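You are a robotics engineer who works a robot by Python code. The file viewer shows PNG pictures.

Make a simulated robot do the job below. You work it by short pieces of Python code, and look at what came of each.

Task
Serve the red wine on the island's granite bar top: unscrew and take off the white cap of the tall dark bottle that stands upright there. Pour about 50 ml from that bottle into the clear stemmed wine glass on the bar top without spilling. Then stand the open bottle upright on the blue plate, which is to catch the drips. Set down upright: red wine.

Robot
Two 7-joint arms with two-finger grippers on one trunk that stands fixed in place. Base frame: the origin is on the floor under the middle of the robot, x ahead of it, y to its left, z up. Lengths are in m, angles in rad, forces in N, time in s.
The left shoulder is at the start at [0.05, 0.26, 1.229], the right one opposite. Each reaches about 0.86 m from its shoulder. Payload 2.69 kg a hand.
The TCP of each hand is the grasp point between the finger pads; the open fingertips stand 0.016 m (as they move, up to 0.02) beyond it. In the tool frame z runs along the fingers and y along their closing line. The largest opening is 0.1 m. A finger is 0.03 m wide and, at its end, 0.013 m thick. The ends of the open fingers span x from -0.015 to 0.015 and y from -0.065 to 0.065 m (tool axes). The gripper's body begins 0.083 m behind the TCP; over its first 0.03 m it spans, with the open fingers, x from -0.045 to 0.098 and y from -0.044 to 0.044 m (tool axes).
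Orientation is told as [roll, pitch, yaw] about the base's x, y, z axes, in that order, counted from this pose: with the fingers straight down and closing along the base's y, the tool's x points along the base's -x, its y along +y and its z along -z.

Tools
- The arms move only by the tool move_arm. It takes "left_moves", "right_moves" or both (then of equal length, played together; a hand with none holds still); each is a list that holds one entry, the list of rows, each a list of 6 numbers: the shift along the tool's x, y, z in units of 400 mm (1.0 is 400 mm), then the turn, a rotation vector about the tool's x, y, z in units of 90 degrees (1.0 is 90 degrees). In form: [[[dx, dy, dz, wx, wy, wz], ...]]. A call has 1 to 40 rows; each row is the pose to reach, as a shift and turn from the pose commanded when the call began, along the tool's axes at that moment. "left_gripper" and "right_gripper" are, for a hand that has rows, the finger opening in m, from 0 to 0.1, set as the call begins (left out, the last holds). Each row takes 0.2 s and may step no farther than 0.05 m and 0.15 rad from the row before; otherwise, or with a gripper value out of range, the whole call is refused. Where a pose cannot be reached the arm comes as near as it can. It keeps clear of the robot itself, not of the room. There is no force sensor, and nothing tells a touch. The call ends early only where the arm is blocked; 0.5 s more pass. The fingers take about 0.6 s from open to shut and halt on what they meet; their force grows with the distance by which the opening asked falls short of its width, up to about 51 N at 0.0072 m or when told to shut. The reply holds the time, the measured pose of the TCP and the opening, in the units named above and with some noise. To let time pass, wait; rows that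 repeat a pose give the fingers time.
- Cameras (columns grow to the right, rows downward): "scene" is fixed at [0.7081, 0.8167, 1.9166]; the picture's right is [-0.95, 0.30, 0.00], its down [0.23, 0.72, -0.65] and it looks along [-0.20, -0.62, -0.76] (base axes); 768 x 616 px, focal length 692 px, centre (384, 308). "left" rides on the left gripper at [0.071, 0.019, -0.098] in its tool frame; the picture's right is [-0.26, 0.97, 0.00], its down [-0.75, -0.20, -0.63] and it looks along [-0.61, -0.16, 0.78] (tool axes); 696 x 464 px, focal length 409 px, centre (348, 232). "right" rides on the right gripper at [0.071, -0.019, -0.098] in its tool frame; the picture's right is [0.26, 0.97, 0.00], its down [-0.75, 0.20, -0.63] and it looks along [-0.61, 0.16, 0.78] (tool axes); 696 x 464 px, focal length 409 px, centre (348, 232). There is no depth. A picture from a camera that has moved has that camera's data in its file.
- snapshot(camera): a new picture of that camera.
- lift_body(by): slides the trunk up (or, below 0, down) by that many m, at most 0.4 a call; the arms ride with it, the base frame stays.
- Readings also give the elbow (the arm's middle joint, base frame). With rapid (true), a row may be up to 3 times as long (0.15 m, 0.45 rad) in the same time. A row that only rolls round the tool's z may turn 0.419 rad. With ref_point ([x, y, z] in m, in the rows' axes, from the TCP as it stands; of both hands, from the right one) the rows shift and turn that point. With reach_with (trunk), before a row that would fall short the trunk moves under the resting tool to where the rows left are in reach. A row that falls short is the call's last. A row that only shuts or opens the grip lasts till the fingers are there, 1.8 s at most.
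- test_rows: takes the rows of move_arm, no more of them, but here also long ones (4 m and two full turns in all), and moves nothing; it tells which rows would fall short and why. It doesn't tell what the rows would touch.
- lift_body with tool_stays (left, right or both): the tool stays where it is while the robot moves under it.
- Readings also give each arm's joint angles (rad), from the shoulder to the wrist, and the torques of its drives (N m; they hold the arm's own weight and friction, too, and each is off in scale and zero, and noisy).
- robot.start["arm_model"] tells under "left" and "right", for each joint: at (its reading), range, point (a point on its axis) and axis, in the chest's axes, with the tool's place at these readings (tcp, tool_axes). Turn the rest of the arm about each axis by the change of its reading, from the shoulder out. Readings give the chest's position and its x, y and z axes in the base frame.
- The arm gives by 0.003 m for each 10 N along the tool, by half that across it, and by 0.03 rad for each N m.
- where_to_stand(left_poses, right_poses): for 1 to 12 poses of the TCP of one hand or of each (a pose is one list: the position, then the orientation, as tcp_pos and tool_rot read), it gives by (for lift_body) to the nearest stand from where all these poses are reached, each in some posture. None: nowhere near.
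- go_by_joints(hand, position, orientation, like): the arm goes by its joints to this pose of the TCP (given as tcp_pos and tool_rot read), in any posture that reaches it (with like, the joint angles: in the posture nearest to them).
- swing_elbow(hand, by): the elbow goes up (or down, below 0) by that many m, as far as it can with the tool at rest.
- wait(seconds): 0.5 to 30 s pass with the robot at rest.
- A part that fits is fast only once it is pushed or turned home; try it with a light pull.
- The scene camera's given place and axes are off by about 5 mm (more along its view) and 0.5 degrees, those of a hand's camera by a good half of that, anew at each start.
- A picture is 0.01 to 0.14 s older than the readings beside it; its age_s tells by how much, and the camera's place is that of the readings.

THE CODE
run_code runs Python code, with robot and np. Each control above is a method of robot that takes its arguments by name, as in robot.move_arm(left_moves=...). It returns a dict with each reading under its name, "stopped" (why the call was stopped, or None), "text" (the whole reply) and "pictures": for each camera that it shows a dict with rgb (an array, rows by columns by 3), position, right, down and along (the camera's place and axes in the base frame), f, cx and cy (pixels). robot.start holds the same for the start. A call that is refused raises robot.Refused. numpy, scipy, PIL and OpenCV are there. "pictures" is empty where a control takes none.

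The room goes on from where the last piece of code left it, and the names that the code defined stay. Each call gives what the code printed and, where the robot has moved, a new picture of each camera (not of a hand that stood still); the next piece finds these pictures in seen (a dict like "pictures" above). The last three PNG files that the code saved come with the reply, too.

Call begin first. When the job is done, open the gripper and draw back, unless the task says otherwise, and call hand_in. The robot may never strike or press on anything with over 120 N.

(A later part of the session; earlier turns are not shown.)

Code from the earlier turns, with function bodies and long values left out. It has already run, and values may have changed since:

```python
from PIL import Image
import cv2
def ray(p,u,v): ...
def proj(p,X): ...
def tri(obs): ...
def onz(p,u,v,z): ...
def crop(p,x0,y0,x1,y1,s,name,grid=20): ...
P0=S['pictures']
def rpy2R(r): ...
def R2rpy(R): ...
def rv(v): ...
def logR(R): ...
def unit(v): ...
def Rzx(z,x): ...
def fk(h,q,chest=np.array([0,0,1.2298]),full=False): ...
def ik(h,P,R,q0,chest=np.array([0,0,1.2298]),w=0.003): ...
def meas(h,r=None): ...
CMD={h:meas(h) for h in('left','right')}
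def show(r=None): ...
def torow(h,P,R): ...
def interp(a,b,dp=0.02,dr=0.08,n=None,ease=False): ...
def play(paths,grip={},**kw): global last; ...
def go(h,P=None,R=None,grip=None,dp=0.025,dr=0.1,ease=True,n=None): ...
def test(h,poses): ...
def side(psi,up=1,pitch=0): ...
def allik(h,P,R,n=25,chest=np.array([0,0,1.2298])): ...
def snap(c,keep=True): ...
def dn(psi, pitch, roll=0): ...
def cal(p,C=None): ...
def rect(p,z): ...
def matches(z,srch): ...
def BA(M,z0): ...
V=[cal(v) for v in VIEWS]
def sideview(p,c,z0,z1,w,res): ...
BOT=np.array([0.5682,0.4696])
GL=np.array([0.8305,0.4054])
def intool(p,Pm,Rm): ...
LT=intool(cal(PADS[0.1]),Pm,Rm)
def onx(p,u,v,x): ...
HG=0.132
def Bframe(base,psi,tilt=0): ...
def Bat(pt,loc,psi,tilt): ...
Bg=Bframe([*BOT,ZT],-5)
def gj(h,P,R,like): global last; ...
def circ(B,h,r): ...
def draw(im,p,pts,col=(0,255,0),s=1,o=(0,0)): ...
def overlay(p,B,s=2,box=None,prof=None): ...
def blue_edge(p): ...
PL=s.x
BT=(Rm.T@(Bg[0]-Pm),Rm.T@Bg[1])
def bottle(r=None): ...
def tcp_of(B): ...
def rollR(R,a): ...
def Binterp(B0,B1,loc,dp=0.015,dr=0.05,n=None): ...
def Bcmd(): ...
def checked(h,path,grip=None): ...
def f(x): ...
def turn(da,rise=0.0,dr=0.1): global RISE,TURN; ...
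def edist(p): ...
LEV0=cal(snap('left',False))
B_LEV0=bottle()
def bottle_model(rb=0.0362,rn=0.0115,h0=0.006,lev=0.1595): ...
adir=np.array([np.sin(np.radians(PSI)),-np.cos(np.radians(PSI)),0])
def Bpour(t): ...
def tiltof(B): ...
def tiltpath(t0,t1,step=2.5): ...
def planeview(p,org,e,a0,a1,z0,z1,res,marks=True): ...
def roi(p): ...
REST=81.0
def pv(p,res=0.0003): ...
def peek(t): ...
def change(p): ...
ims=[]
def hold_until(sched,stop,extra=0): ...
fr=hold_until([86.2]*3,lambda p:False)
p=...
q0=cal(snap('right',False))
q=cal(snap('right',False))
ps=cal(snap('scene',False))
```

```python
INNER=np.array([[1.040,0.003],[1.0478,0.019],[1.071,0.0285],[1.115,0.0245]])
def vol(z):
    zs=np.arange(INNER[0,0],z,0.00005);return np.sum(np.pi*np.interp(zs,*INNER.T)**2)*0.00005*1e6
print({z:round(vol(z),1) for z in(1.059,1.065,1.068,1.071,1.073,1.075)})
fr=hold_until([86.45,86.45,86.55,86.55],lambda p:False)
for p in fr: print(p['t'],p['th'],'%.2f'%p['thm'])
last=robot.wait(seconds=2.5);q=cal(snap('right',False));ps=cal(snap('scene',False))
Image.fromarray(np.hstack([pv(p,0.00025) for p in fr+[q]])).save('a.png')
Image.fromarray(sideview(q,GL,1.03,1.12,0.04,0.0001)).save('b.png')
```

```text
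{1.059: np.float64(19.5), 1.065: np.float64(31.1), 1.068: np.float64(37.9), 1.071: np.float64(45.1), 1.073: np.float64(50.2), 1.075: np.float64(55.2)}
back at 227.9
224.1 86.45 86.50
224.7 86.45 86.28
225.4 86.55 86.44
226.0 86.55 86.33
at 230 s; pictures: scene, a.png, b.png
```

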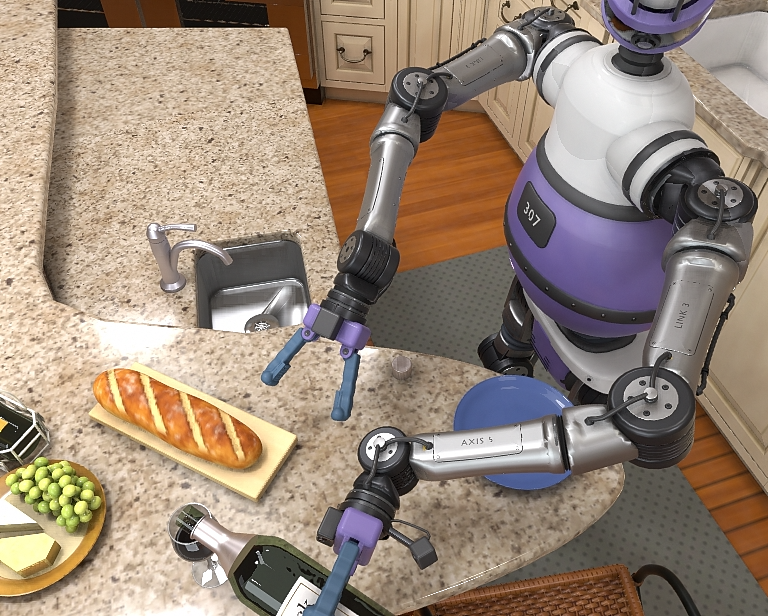

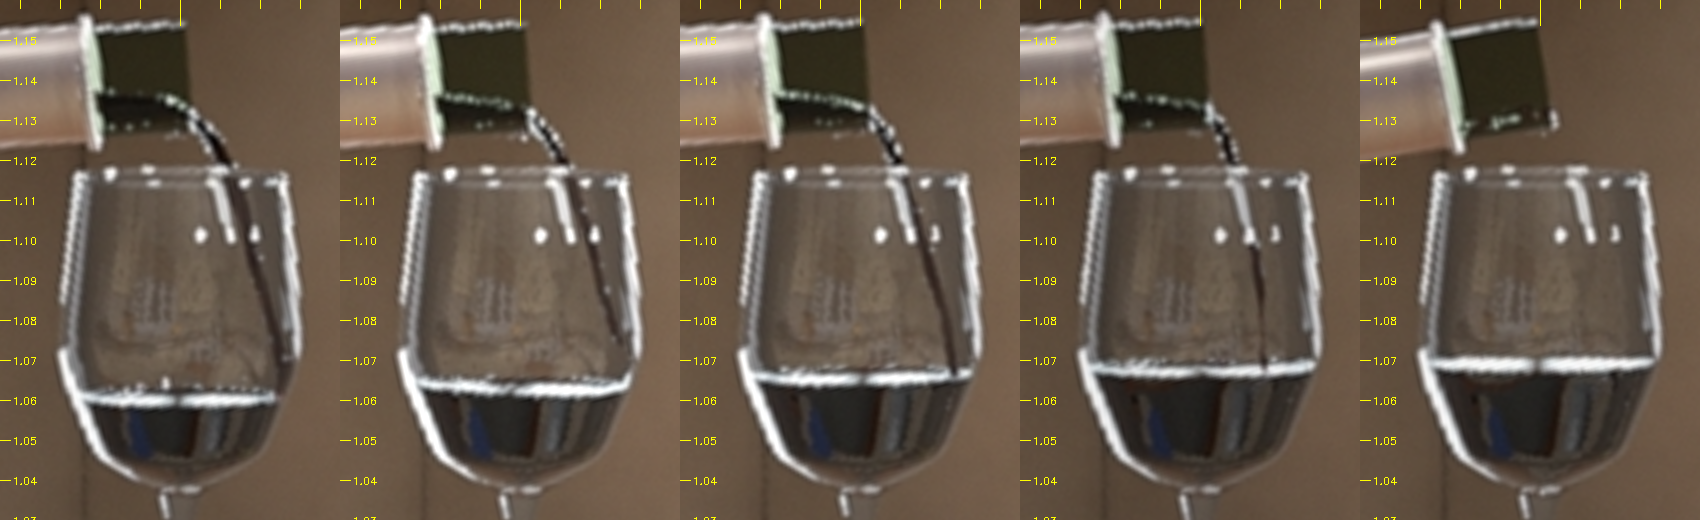

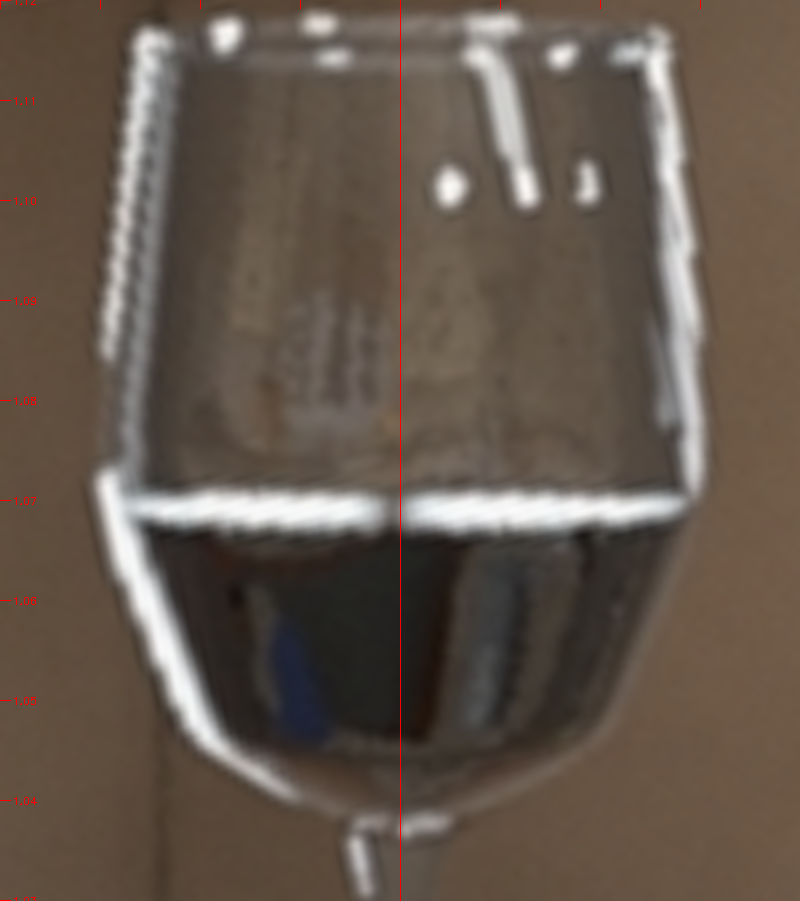

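```python
fr=hold_until([86.62,86.62],lambda p:False)
for p in fr: print(p['t'],p['th'],'%.2f'%p['thm'])
last=robot.wait(seconds=3);q=cal(snap('right',False));ps=cal(snap('scene',False))
Image.fromarray(np.hstack([pv(p,0.00025) for p in fr+[q]])).save('a.png')
Image.fromarray(sideview(q,GL,1.03,1.12,0.04,0.0001)).save('b.png')
def level(p):
    im=planeview(p,GL,adir,-0.018,0.018,1.06,1.09,0.0001,False).astype(float).mean((1,2));z=1.09-np.arange(len(im))*0.0001
    w=np.clip(im-(im.max()+np.median(im))/2,0,None);return (w*z).sum()/w.sum()
print(level(q),vol(level(q)))
```

```text
back at 234.8
232.6 86.62 86.54
233.2 86.62 86.50
1.0727489294994748 49.52598629998955
at 238 s; pictures: scene, a.png, b.png
```

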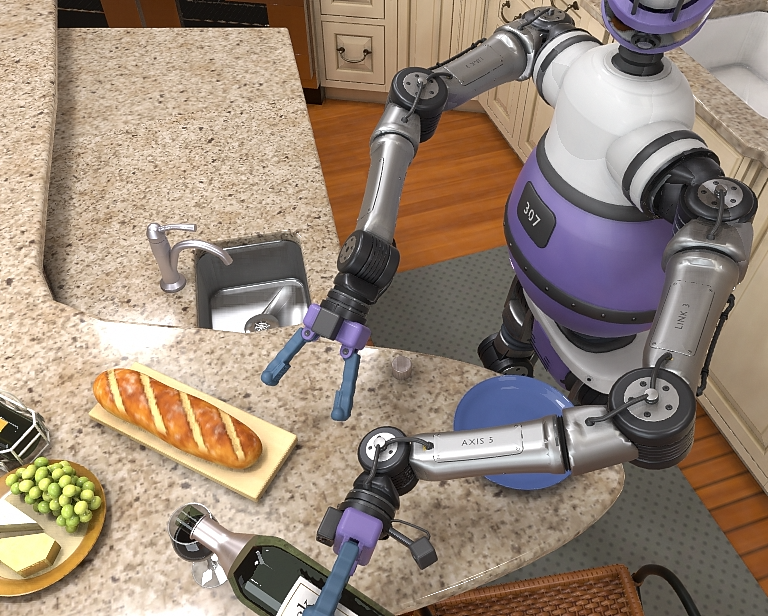

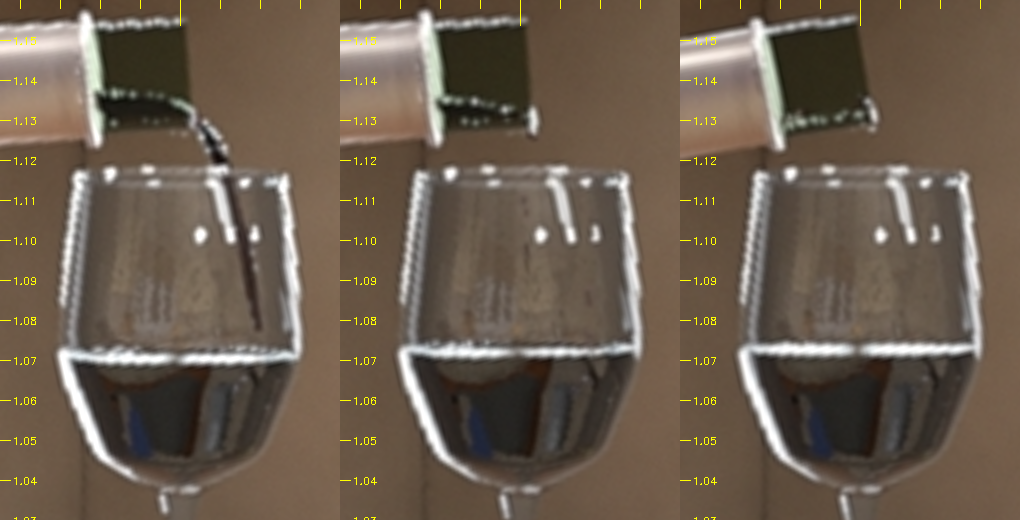

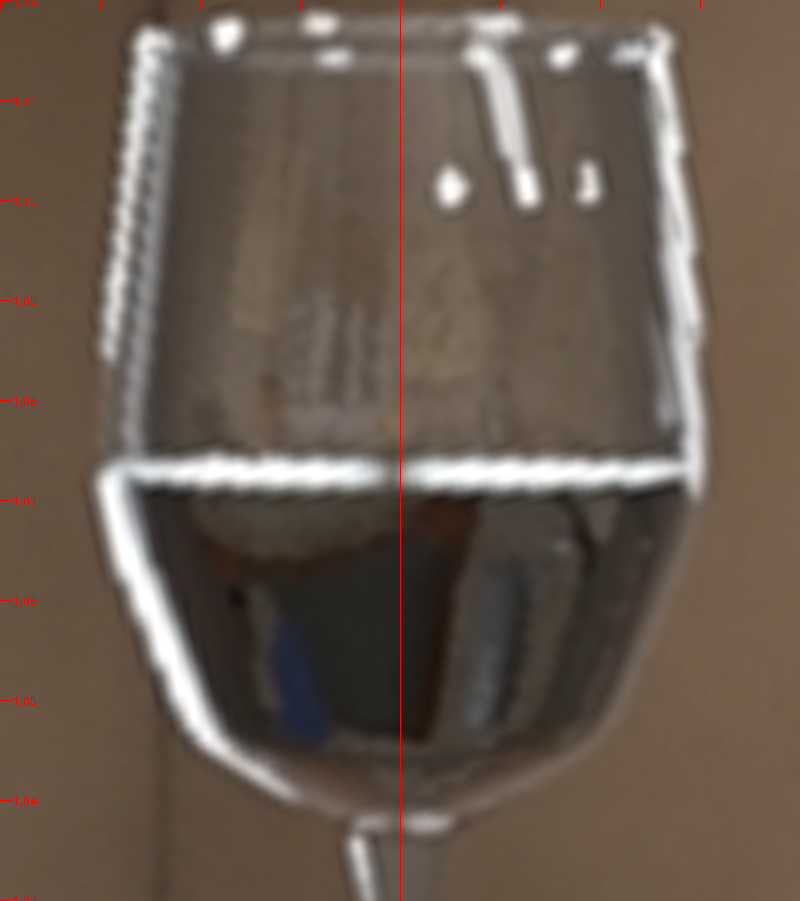

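```python
checked('left',tiltpath(81,70,1.2));last=robot.wait(seconds=2);a=cal(snap('right',False))
checked('left',tiltpath(70,0,3));last=robot.wait(seconds=3);show()
pr=cal(snap('right',False));ps=cal(snap('scene',False));LEV1=cal(snap('left',False));B_LEV1=bottle()
Image.fromarray(np.hstack([planeview(a,GL,adir,-0.06,0.05,0.96,1.22,0.0003),planeview(pr,GL,adir,-0.06,0.05,0.96,1.22,0.0003)])).save('a.png')
Image.fromarray(np.vstack([overlay(p,B,3,(230,280,530,464),[]) for p,B in((LEV0,B_LEV0),(LEV1,B_LEV1))])).save('b.png')
im=np.hstack([cv2.resize(x['rgb'][470:616,130:300],None,fx=5,fy=5,interpolation=cv2.INTER_CUBIC) for x in(P0['scene'],ps)]);Image.fromarray(im).save('c.png')
```

```text
t 253.3 stopped None chest [0.0005, 0.0013, 1.2602]
  left [0.7121 0.5552 1.1521] rpy [-0.017, -1.388, 0.708] gap 0.085 err mm [-0.7 -0.5  2.3] deg [-0.35  0.23 -0.07]
     q [1.272, 0.955, -1.316, 1.325, 0.021, -1.044, 1.506] elbow [0.2485, 0.516, 1.2029] tau [23.81, 4.49, 12.26, 1.96, -2.9, 0.21, -0.03]
  right [0.6486 0.2557 1.0981] rpy [0.003, -0.987, 0.717] gap 0.1 err mm [ 0.6  0.7 -1.9] deg [-0.22  0.4   0.22]
     q [1.6, -0.353, -1.845, 0.752, -1.969, 0.527, -2.375] elbow [0.3543, -0.128, 1.2655] tau [18.04, 0.65, 4.19, -1.73, -0.1, -0.62, -0.15]
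at 253 s; pictures: scene, left, a.png, b.png, c.png
```

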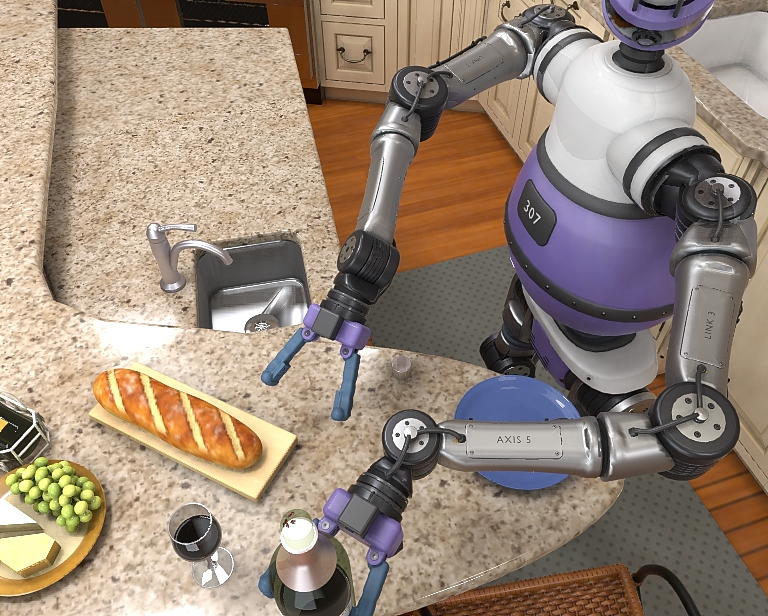

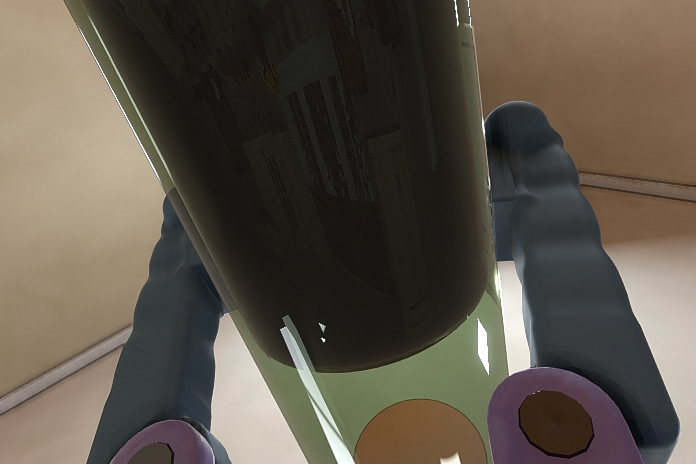

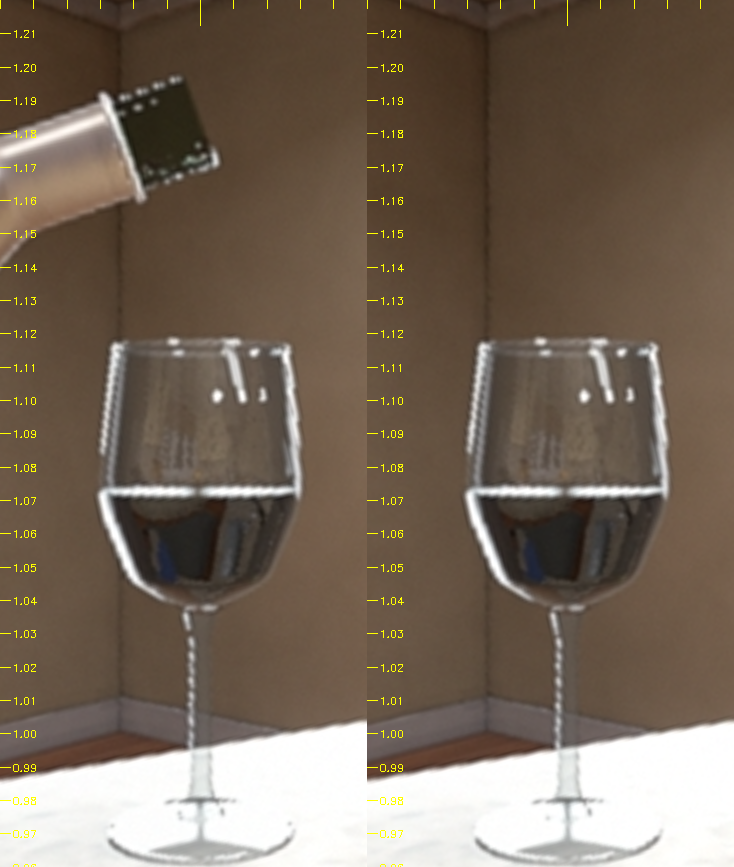

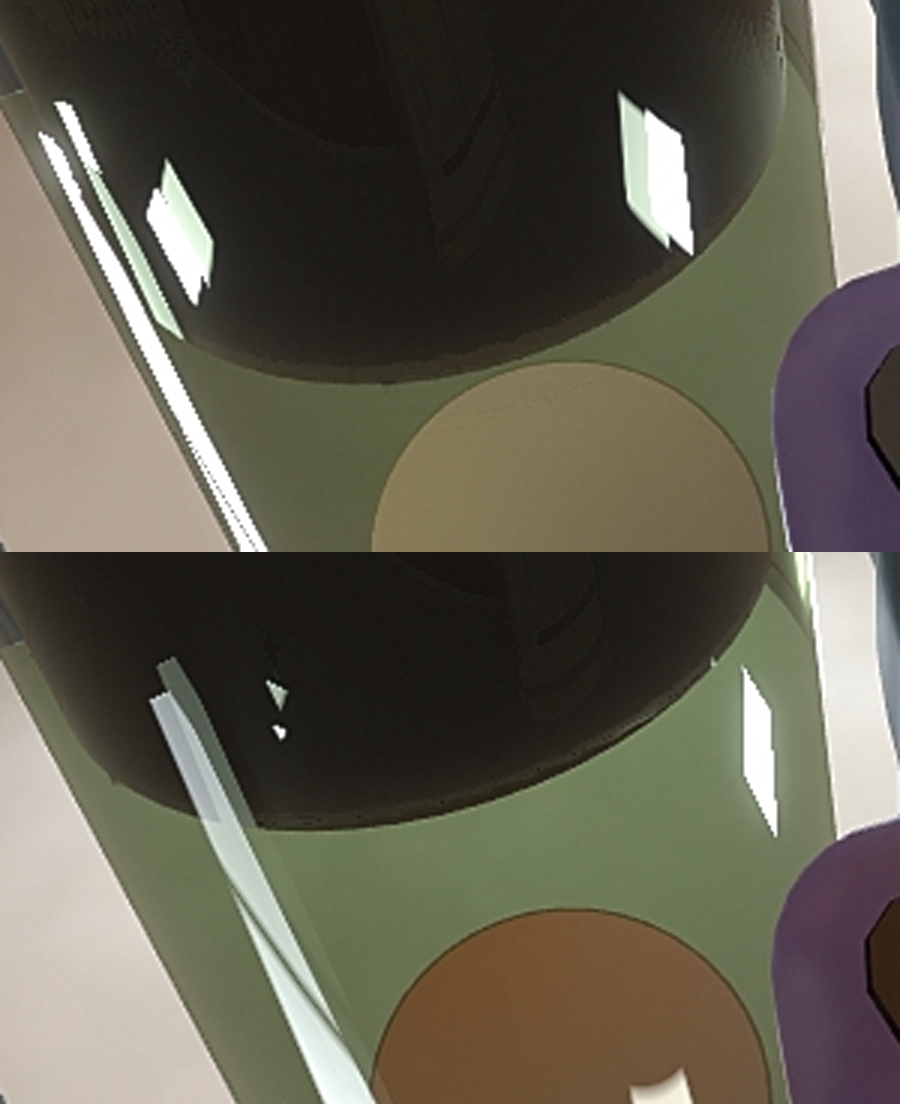

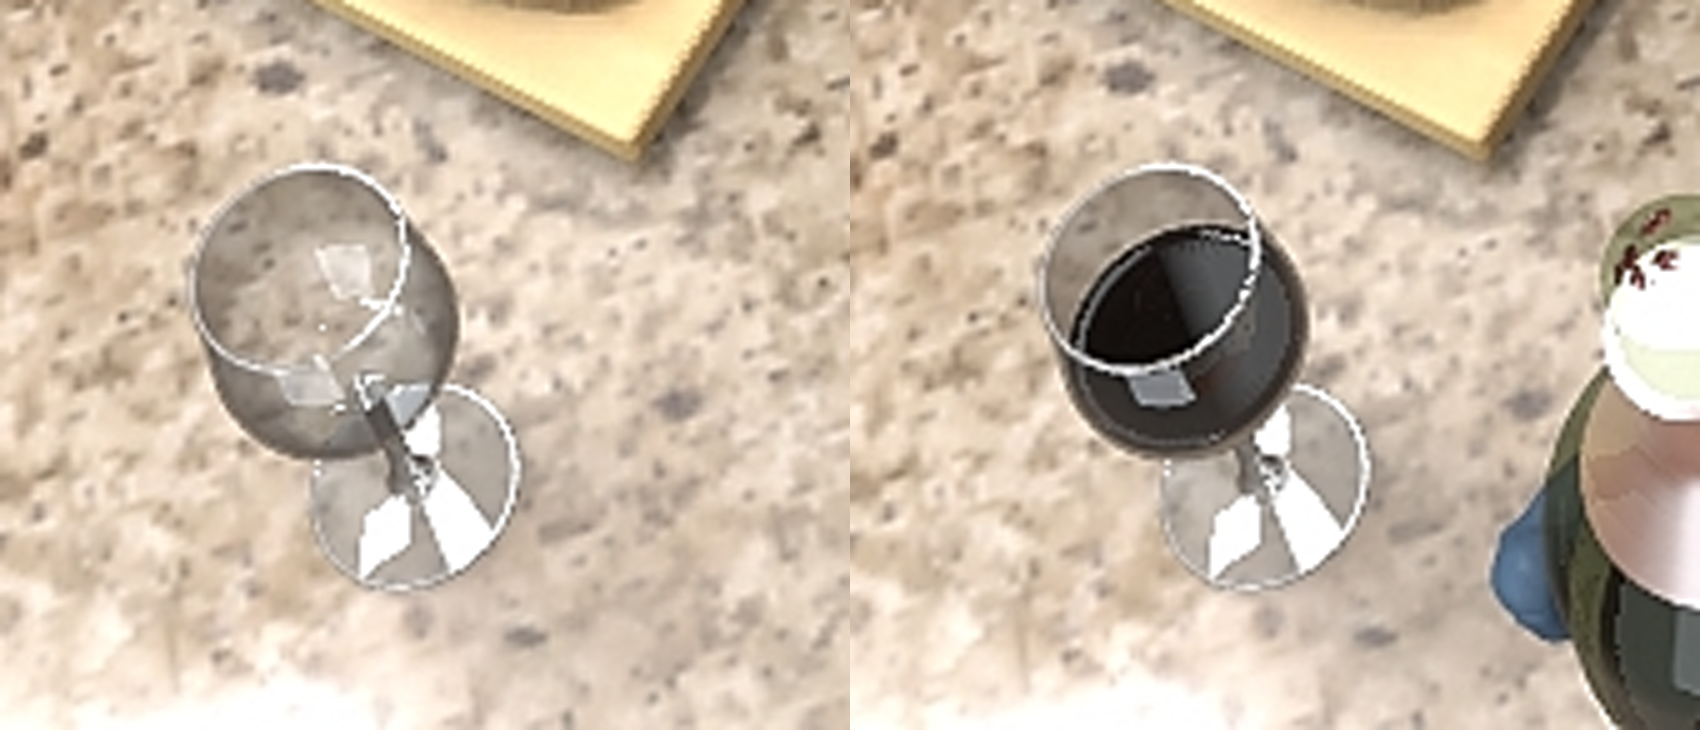

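```python
def oncyl(p,B,u,v,r):
    o,d=ray(p,u,v);o=B[1].T@(o-B[0]);d=B[1].T@d
    a=d[:2]@d[:2];b=o[:2]@d[:2];c=o[:2]@o[:2]-r*r;t=(-b-np.sqrt(b*b-a*c))/a;return (o+t*d)[2]
def edgev(p,u,v0,v1):
    g=p['rgb'][v0:v1,u-1:u+2,1].astype(float).mean(1);return v0+np.argmax(np.diff(g))+1
for r in(0.0365,0.0375):
    h0=[oncyl(LEV0,B_LEV0,u+.5,edgev(LEV0,u,370,412),r) for u in(320,335,350,365)]
    h1=[oncyl(LEV1,B_LEV1,u+.5,edgev(LEV1,u,345,385),r) for u in(335,350,365,390,410)]
    print(r,np.array(h0),np.array(h1),'ml',(np.median(h0)-np.median(h1))*np.pi*r*r*1e6)
OBS2=(np.array([0.50,0.06,1.15]),dn(85,48)@rv([0,0,0.35]))
mid=(np.array([0.56,0.15,1.16]),dn(50,42))
path=interp(CMD['right'],mid,0.03,0.1)+interp(mid,OBS2,0.03,0.1);print(test('right',path))
PSIP=-35
Bp=Bframe([PL[0],PL[1],1.015],PSIP)
Bm=Bframe([0.56,0.45,1.02],0)
pl_path=Binterp(Bcmd(),Bm,[0,0,HG],0.015,0.05)+Binterp(Bm,Bp,[0,0,HG],0.015,0.05);print(len(pl_path),test('left',pl_path[::2]))
q=np.array(last['left_joint angles'])
for P,R in pl_path: q,e=ik('left',P,R,q,np.array(last['chest position']))
print(q,e)
```

```text
0.0365 [0.167  0.1661 0.1658 0.1658] [0.1491 0.1491 0.1491 0.1492 0.1493] ml 70.61115767803774
0.0375 [0.1652 0.1646 0.1644 0.1645] [0.148  0.148  0.148  0.1481 0.1483] ml 72.90989321407815
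right hand would fall short: row 10 (row 10: joint 7 at its end (1 is at the shoulder); short by 0.015 m and 0.07 rad; another posture of the arm reaches the last pose; with reach_with the robot looks for a place from which the rows are in reach)
45 every row is in reach
[ 1.872   2.1982 -2.079   2.4513 -0.7668  0.3457  1.9937] 6.742056668499632e-07
at 253 s; pictures: scene
```

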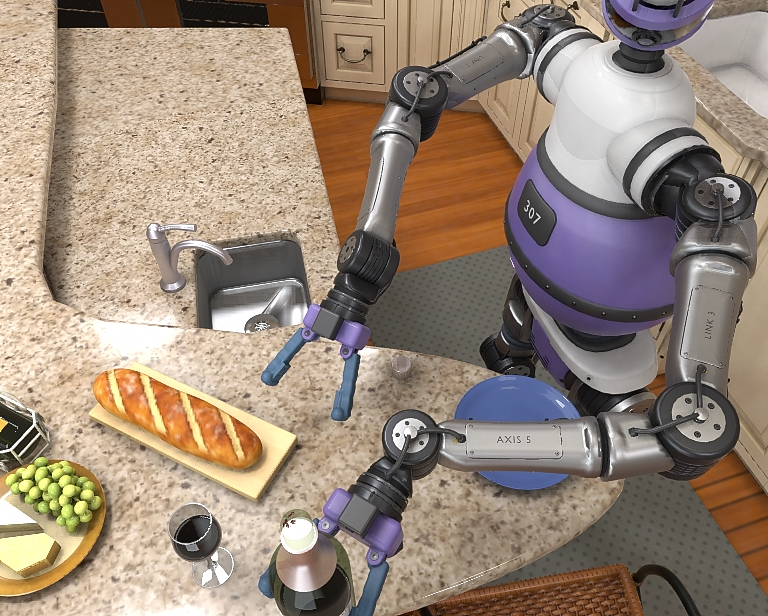

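```python
Bm=Bframe([BOT[0],BOT[1],0.9703+0.025],-5)
checked('right',interp(CMD['right'],mid,0.03,0.1)+interp(mid,(np.array([0.47,0.17,1.2]),dn(65,45)),0.03,0.1))
checked('left',Binterp(Bcmd(),Bframe([BOT[0],BOT[1],1.02],-5),[0,0,HG],0.015,0.05));go('left',*tcp_of(Bm),dp=0.01)
last=robot.wait(seconds=6);show()
pr=cal(snap('right',False));LEV2=cal(snap('left',False));B=bottle();B_LEV2=B;print(B)
def bview(p,B,h0,h1,res=0.00015):
    q=dict(p);q['position']=B[1].T@(p['position']-B[0])+[0,0,1]
    for k in('right','down','along'):q[k]=B[1].T@p[k]
    return sideview(q,[0,0],1+h0,1+h1,0.05,res)
Image.fromarray(np.hstack([bview(V[5],Bg,0.12,0.26),bview(pr,B,0.12,0.26)])).save('a.png')
print([oncyl(LEV2,B,u+.5,edgev(LEV2,u,345,392),0.0375) for u in(335,350,365,390,410)])
```

```text
t 268.6 stopped None chest [0.0002, 0.0011, 1.2602]
  left [0.5765 0.4663 1.1278] rpy [-0.021, -1.392, -0.072] gap 0.085 err mm [-0.1 -2.8  0.7] deg [-0.14  0.18  0.01]
     q [1.025, 1.524, -1.295, 1.916, -0.298, -0.311, 1.82] elbow [0.0802, 0.5874, 1.2455] tau [14.4, 8.31, 14.62, 1.21, -0.99, -0.7, -0.04]
  right [0.4707 0.1718 1.2   ] rpy [0.007, -0.786, 1.13] gap 0.1 err mm [0.7 1.8 0. ] deg [0.15 0.24 0.03]
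     q [1.899, 0.115, -1.67, 1.627, -1.599, 0.771, -2.63] elbow [0.3605, -0.2769, 1.3623] tau [15.48, 2.28, 6.89, -2.46, -0.08, -0.63, -0.13]
(array([0.5677, 0.4665, 0.996 ]), array([[ 0.9962,  0.0869,  0.0032],
       [-0.0869,  0.9962,  0.0024],
       [-0.003 , -0.0027,  1.    ]]))
[np.float64(0.15064017975733268), np.float64(0.15058200806105143), np.float64(0.15058921422225785), np.float64(0.15057043984841773), np.float64(0.15061981099081762)]
at 269 s; pictures: scene, right, left, a.png
```

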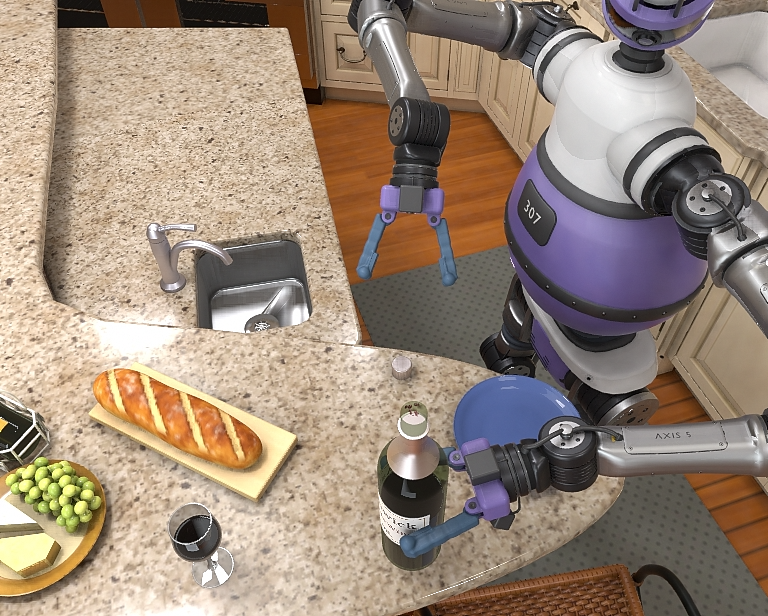

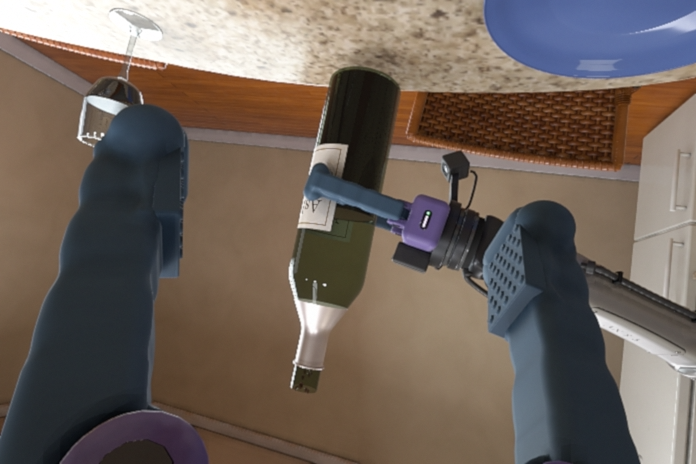

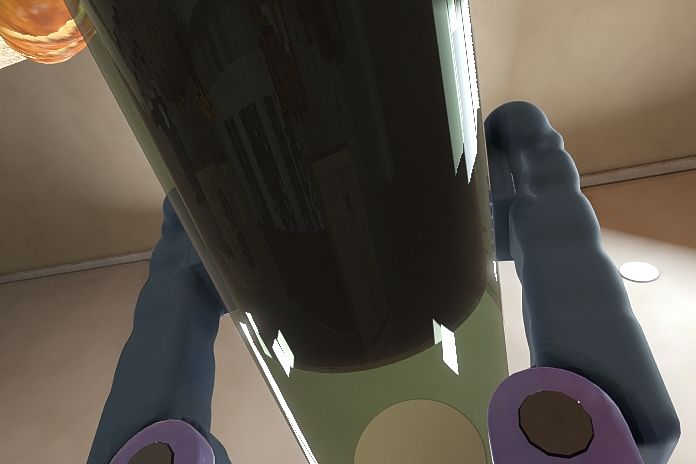

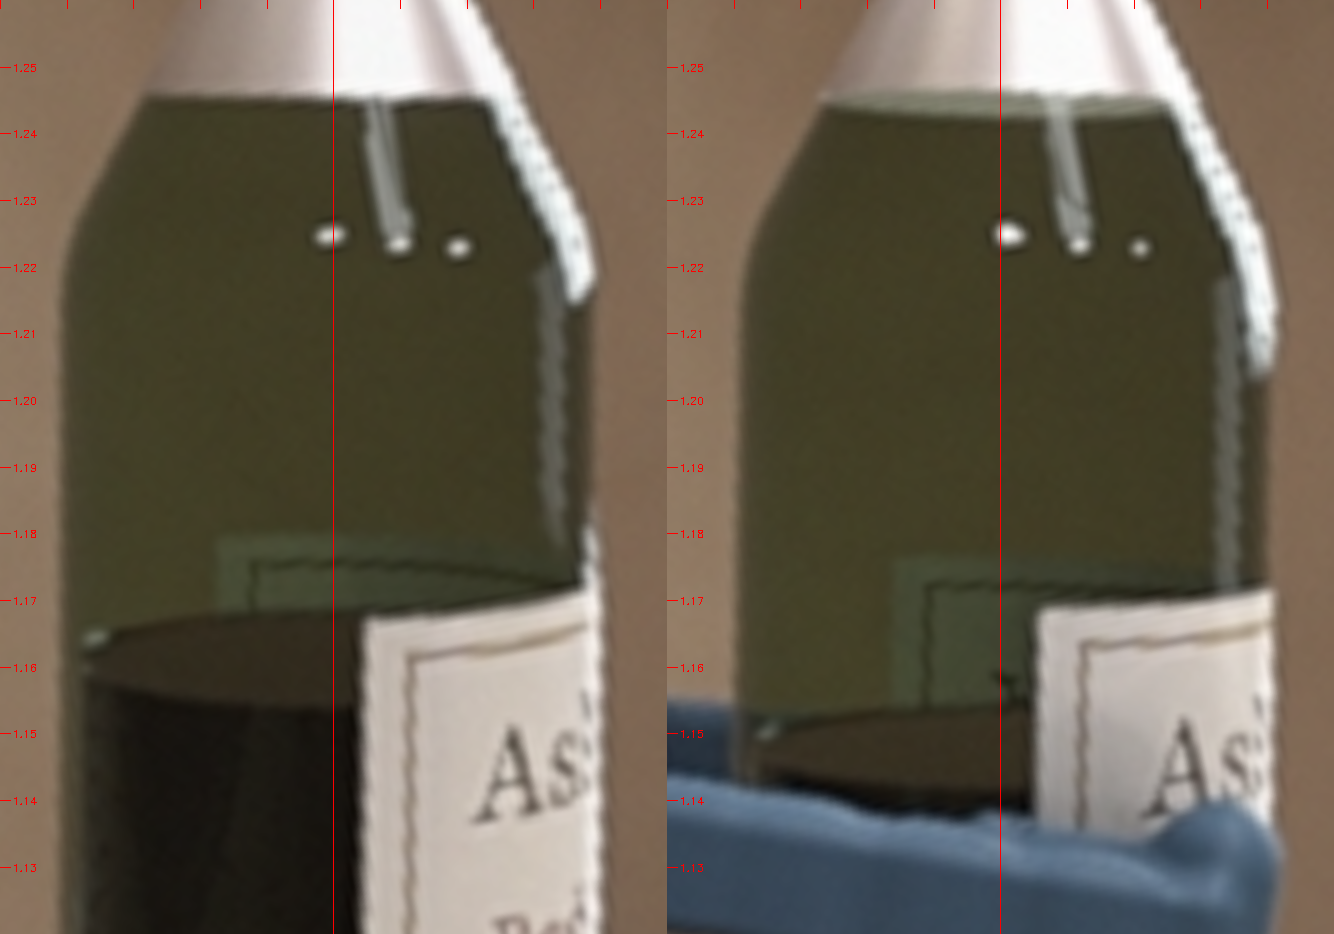

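```python
for p,v0,v1 in((LEV0,370,412),(LEV1,345,392),(LEV2,345,392)):
    print(np.round([oncyl(LT,BT,u+.5,edgev(p,u,v0,v1),0.0365) for u in(335,350,365)],4))
OBS2=(np.array([0.45,0.04,1.17]),dn(80,50)@rv([0,0,0.25]))
checked('right',interp(CMD['right'],OBS2,0.03,0.1,ease=True))
go('left',CMD['left'][0]+[0,0,0.025],dp=0.01)
PSIP=-38
Bp=Bframe([PL[0],PL[1],1.015],PSIP)
checked('left',Binterp(Bcmd(),Bp,[0,0,HG],0.015,0.05));last=robot.wait(seconds=1.5);show()
pr=cal(snap('right',False));ps=cal(snap('scene',False));B=bottle();print(B)
PROF3=[(0.004,0.0395),(0.22,0.0395),(0.245,0.0275),(0.308,0.016),(0.335,0.0125)]
Image.fromarray(overlay(pr,B,2,None,PROF3)[::-1,::-1]).save('a.png');Image.fromarray(overlay(ps,B,3,(420,200,720,520),PROF3)).save('b.png')
```

```text
[0.1677 0.1674 0.1674]
[0.1542 0.154  0.1538]
[0.1542 0.154  0.1538]
t 278.7 stopped None chest [0.0007, 0.0003, 1.2582]
  left [0.358  0.3444 1.1482] rpy [-0.031, -1.392, -0.636] gap 0.085 err mm [ 0.8 -0.3  1.4] deg [-0.1   0.29  0.13]
     q [1.969, 2.211, -2.108, 2.421, -0.82, 0.454, 2.056] elbow [-0.1138, 0.5358, 1.1786] tau [3.01, -4.69, 9.53, 4.22, 1.33, -1.34, -0.03]
  right [0.4498 0.04   1.1692] rpy [0.209, -0.671, 1.076] gap 0.1 err mm [-0.2 -0.  -0.8] deg [0.03 0.21 0.24]
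     q [1.794, 0.496, -1.625, 1.866, -1.335, 0.864, -2.937] elbow [0.3426, -0.396, 1.3234] tau [15.14, 0.46, 6.92, -1.45, 0.23, -0.66, -0.14]
(array([0.3505, 0.3492, 1.0164]), array([[ 0.7894,  0.6138,  0.0051],
       [-0.6138,  0.7895,  0.0017],
       [-0.0029, -0.0044,  1.    ]]))
at 279 s; pictures: scene, right, left, a.png, b.png
```

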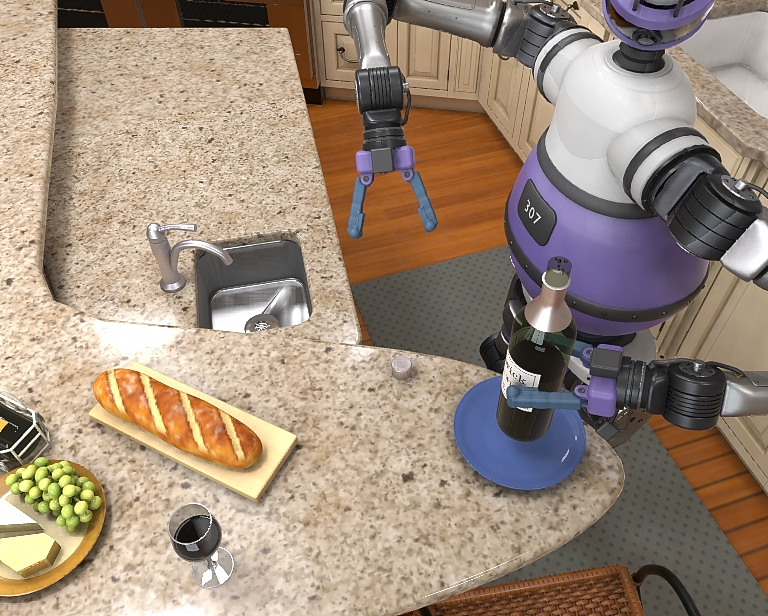

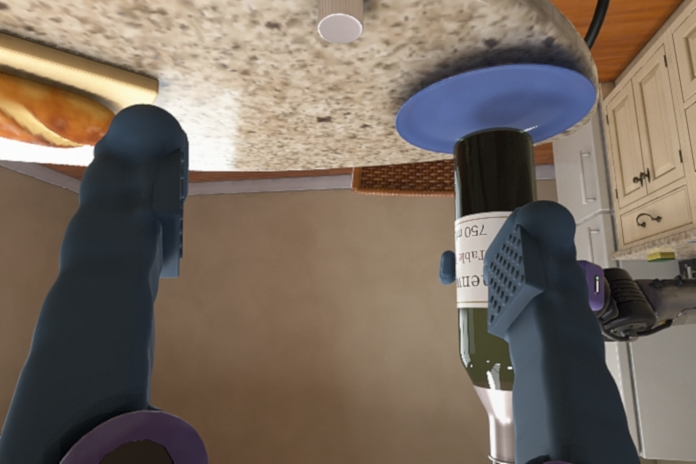

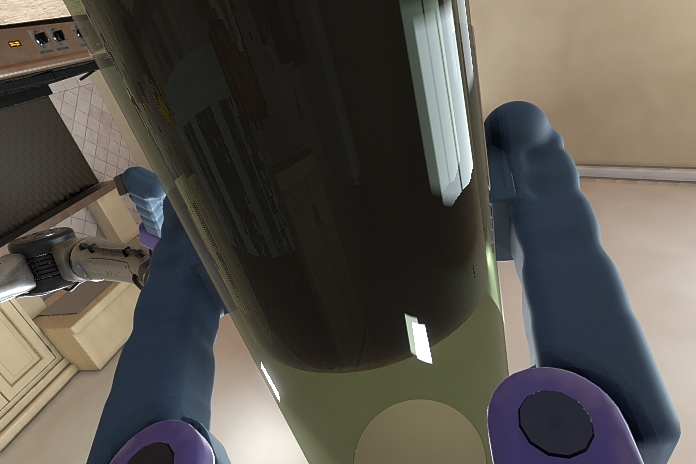

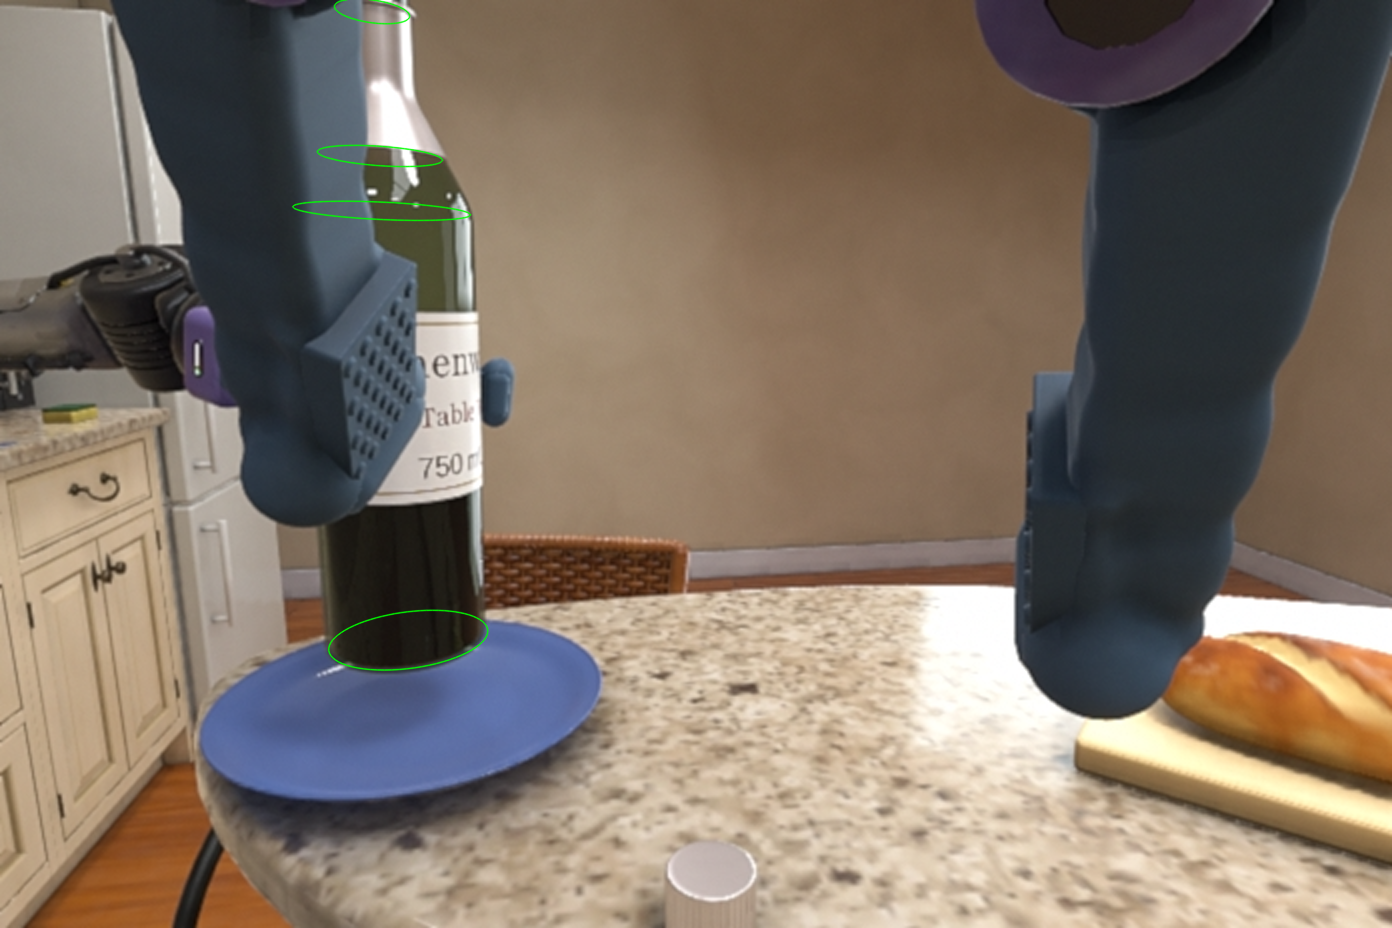

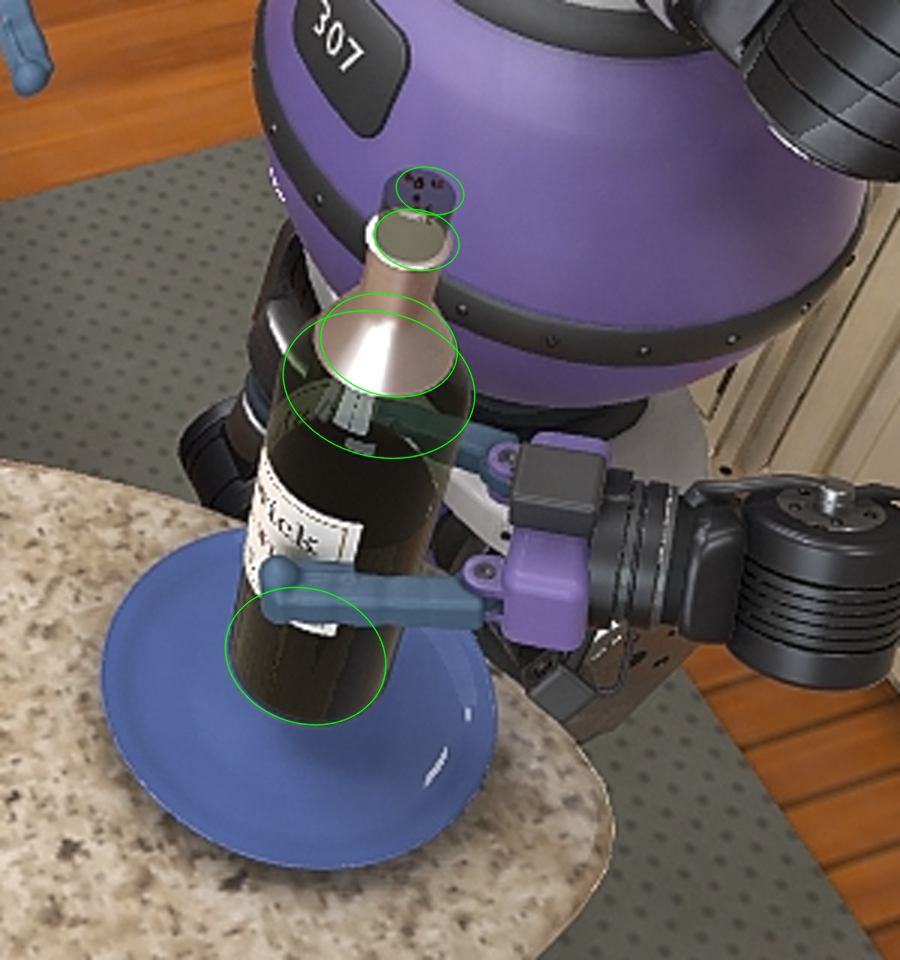

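```python
g=BT[0]+BT[1]@[0,0,HG];Rn=BT[1]@rv([0,np.radians(0.9),0]);BT=(g-Rn@[0,0,HG],Rn)
def Fz():
    P,R,pts,axs=fk('left',last['left_joint angles'],np.array(last['chest position']),True)
    J=np.array([np.cross(a,P-p)[2] for a,p in zip(axs,pts)]);return J@(np.array(last['left_joint torques'])-T0)/(J@J)
go('left',*tcp_of(Bframe([PL[0],PL[1],0.99],PSIP)),dp=0.008);last=robot.wait(seconds=1);T0=np.array(last['left_joint torques'])
for z in np.arange(0.986,0.969,-0.0015):
    go('left',*tcp_of(Bframe([PL[0],PL[1],z],PSIP)),dp=0.004);last=robot.wait(seconds=0.5)
    print('%.4f'%z,bottle()[0],'dFz %.1f'%Fz(),last['left_joint torques'])
    if Fz()<-7:break
pr=cal(snap('right',False));ps=cal(snap('scene',False));B=bottle();print(B[1][:,2])
Image.fromarray(overlay(pr,B,4,(380,40,620,250),PROF3)[::-1,::-1]).save('a.png');Image.fromarray(overlay(ps,B,3,(420,200,720,520),PROF3)).save('b.png')
```

```text
0.9860 [0.3506 0.35   0.9878] dFz -0.1 [2.42, -6.08, 9.39, 5.82, 1.45, -1.06, -0.01]
0.9845 [0.3504 0.3506 0.9839] dFz -0.3 [2.38, -6.07, 9.32, 5.84, 1.48, -1.05, -0.03]
0.9830 [0.3497 0.35   0.9829] dFz 0.1 [2.44, -6.15, 9.45, 5.94, 1.44, -1.06, -0.03]
0.9815 [0.3495 0.3502 0.9821] dFz 0.3 [2.89, -5.43, 9.19, 6.01, 1.46, -1.02, -0.03]
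0.9800 [0.3507 0.3481 0.9799] dFz -0.1 [2.41, -6.05, 9.25, 6.05, 1.44, -1.0, -0.04]
0.9785 [0.3499 0.3503 0.9788] dFz 0.2 [2.46, -6.21, 9.38, 6.14, 1.47, -0.99, -0.03]
0.9770 [0.3489 0.3494 0.9779] dFz 0.4 [2.75, -5.48, 9.28, 6.16, 1.46, -0.96, -0.03]
0.9755 [0.3509 0.3488 0.9762] dFz -0.2 [2.74, -5.83, 9.03, 5.87, 1.35, -1.03, -0.07]
0.9740 [0.3495 0.3497 0.9765] dFz -9.0 [-0.36, -5.91, 6.93, 3.79, 0.57, -0.69, 0.0]
[-0.0004 -0.0001  1.    ]
at 291 s; pictures: scene, left, a.png, b.png
```

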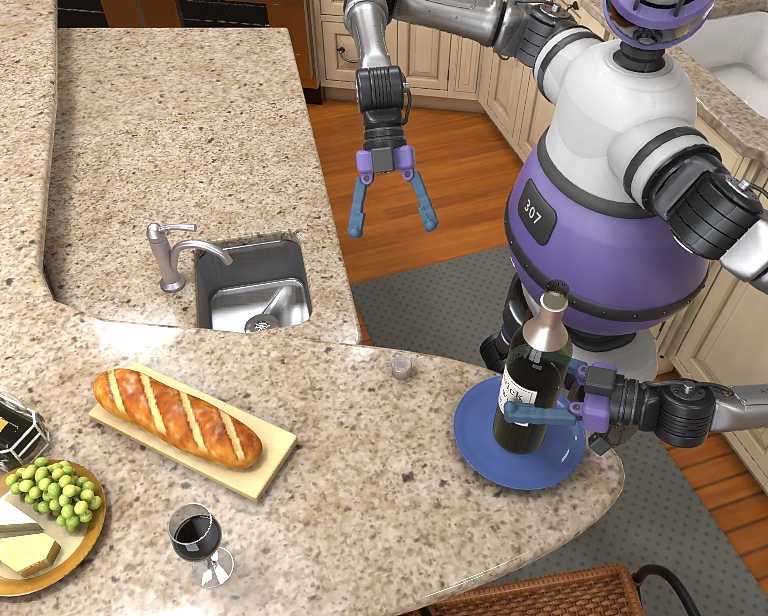

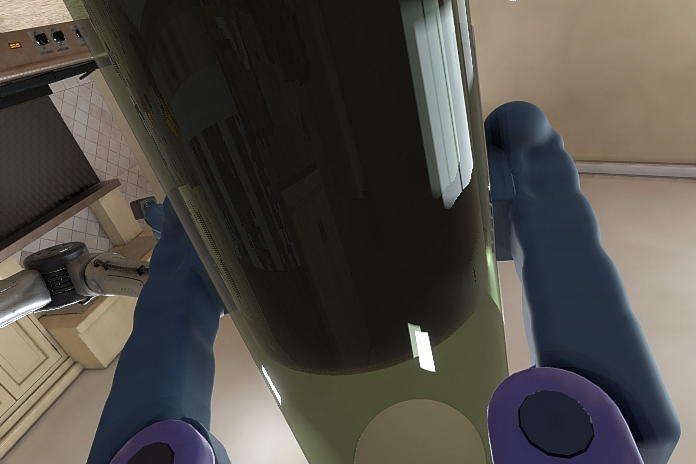

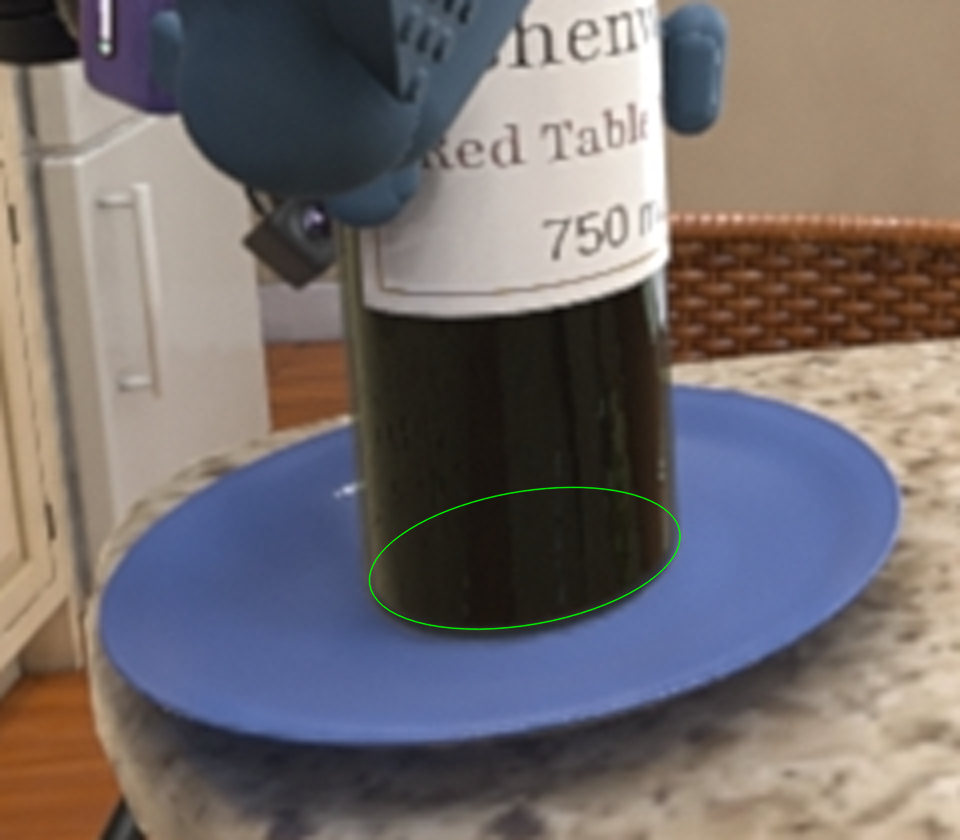

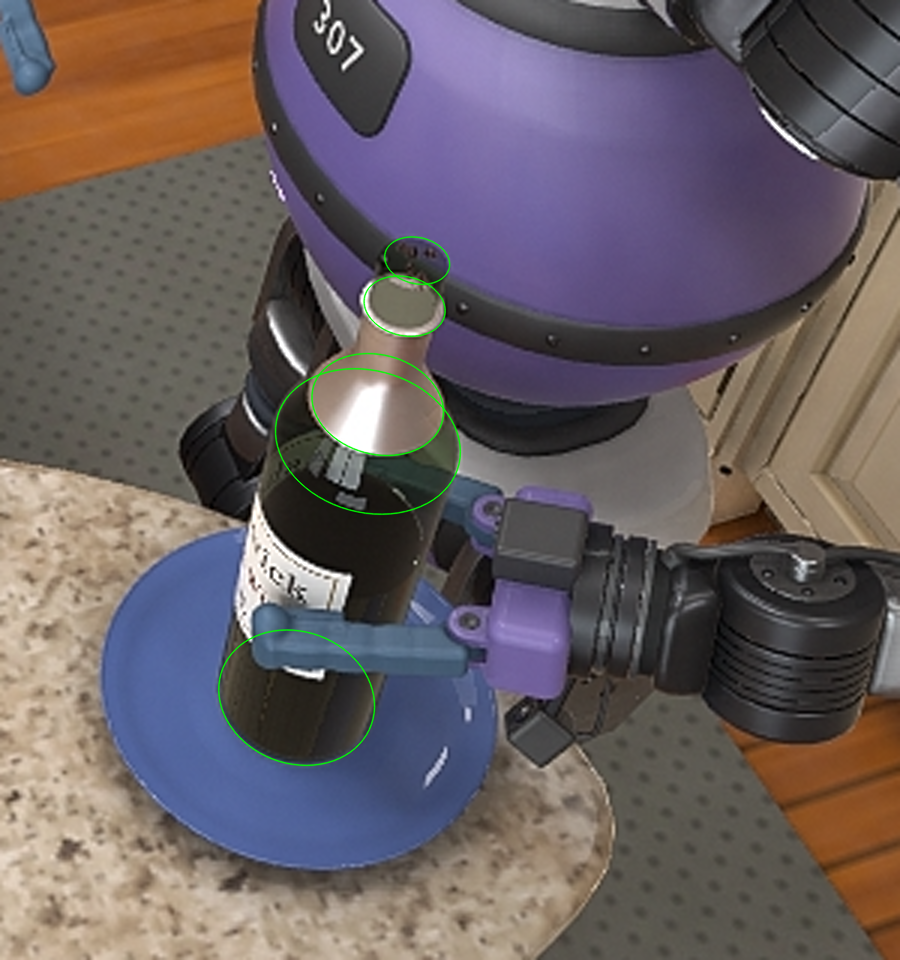

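```python
P,R=CMD['left'];fw=unit([R[0,2],R[1,2],0])
back=interp((P,R),(P-0.11*fw+[0,0,0.01],R),0.012,0.1,ease=True);t=test('left',back);print(t)
for g in(0.082,0.088,0.1):
    go('left',grip=g,n=4);print(last['left_finger_gap'])
last=robot.wait(seconds=1);a=snap('left',False)
checked('left',back);show()
Image.fromarray(a['rgb']).save('a.png')
```

```text
every row is in reach
0.085
0.0876
0.0997
t 297.9 stopped None chest [-0.0009, 0.0001, 1.2584]
  left [0.2687 0.4129 1.1166] rpy [0.005, -1.409, -0.671] gap 0.0997 err mm [-2.2 -0.   0.7] deg [0.14 0.01 0.16]
     q [1.763, 2.506, -2.021, 2.292, -0.426, 0.812, 1.524] elbow [-0.1995, 0.4697, 1.2002] tau [-4.06, -1.85, 6.44, 2.58, 0.86, 0.11, 0.02]
  right [0.449  0.0396 1.1689] rpy [0.207, -0.671, 1.076] gap 0.1 err mm [-1.  -0.4 -1.1] deg [-0.02  0.13  0.17]
     q [1.794, 0.494, -1.625, 1.866, -1.337, 0.864, -2.937] elbow [0.3426, -0.396, 1.3234] tau [15.07, 0.64, 6.78, -1.29, 0.18, -0.71, -0.1]
at 298 s; pictures: scene, left, a.png
```

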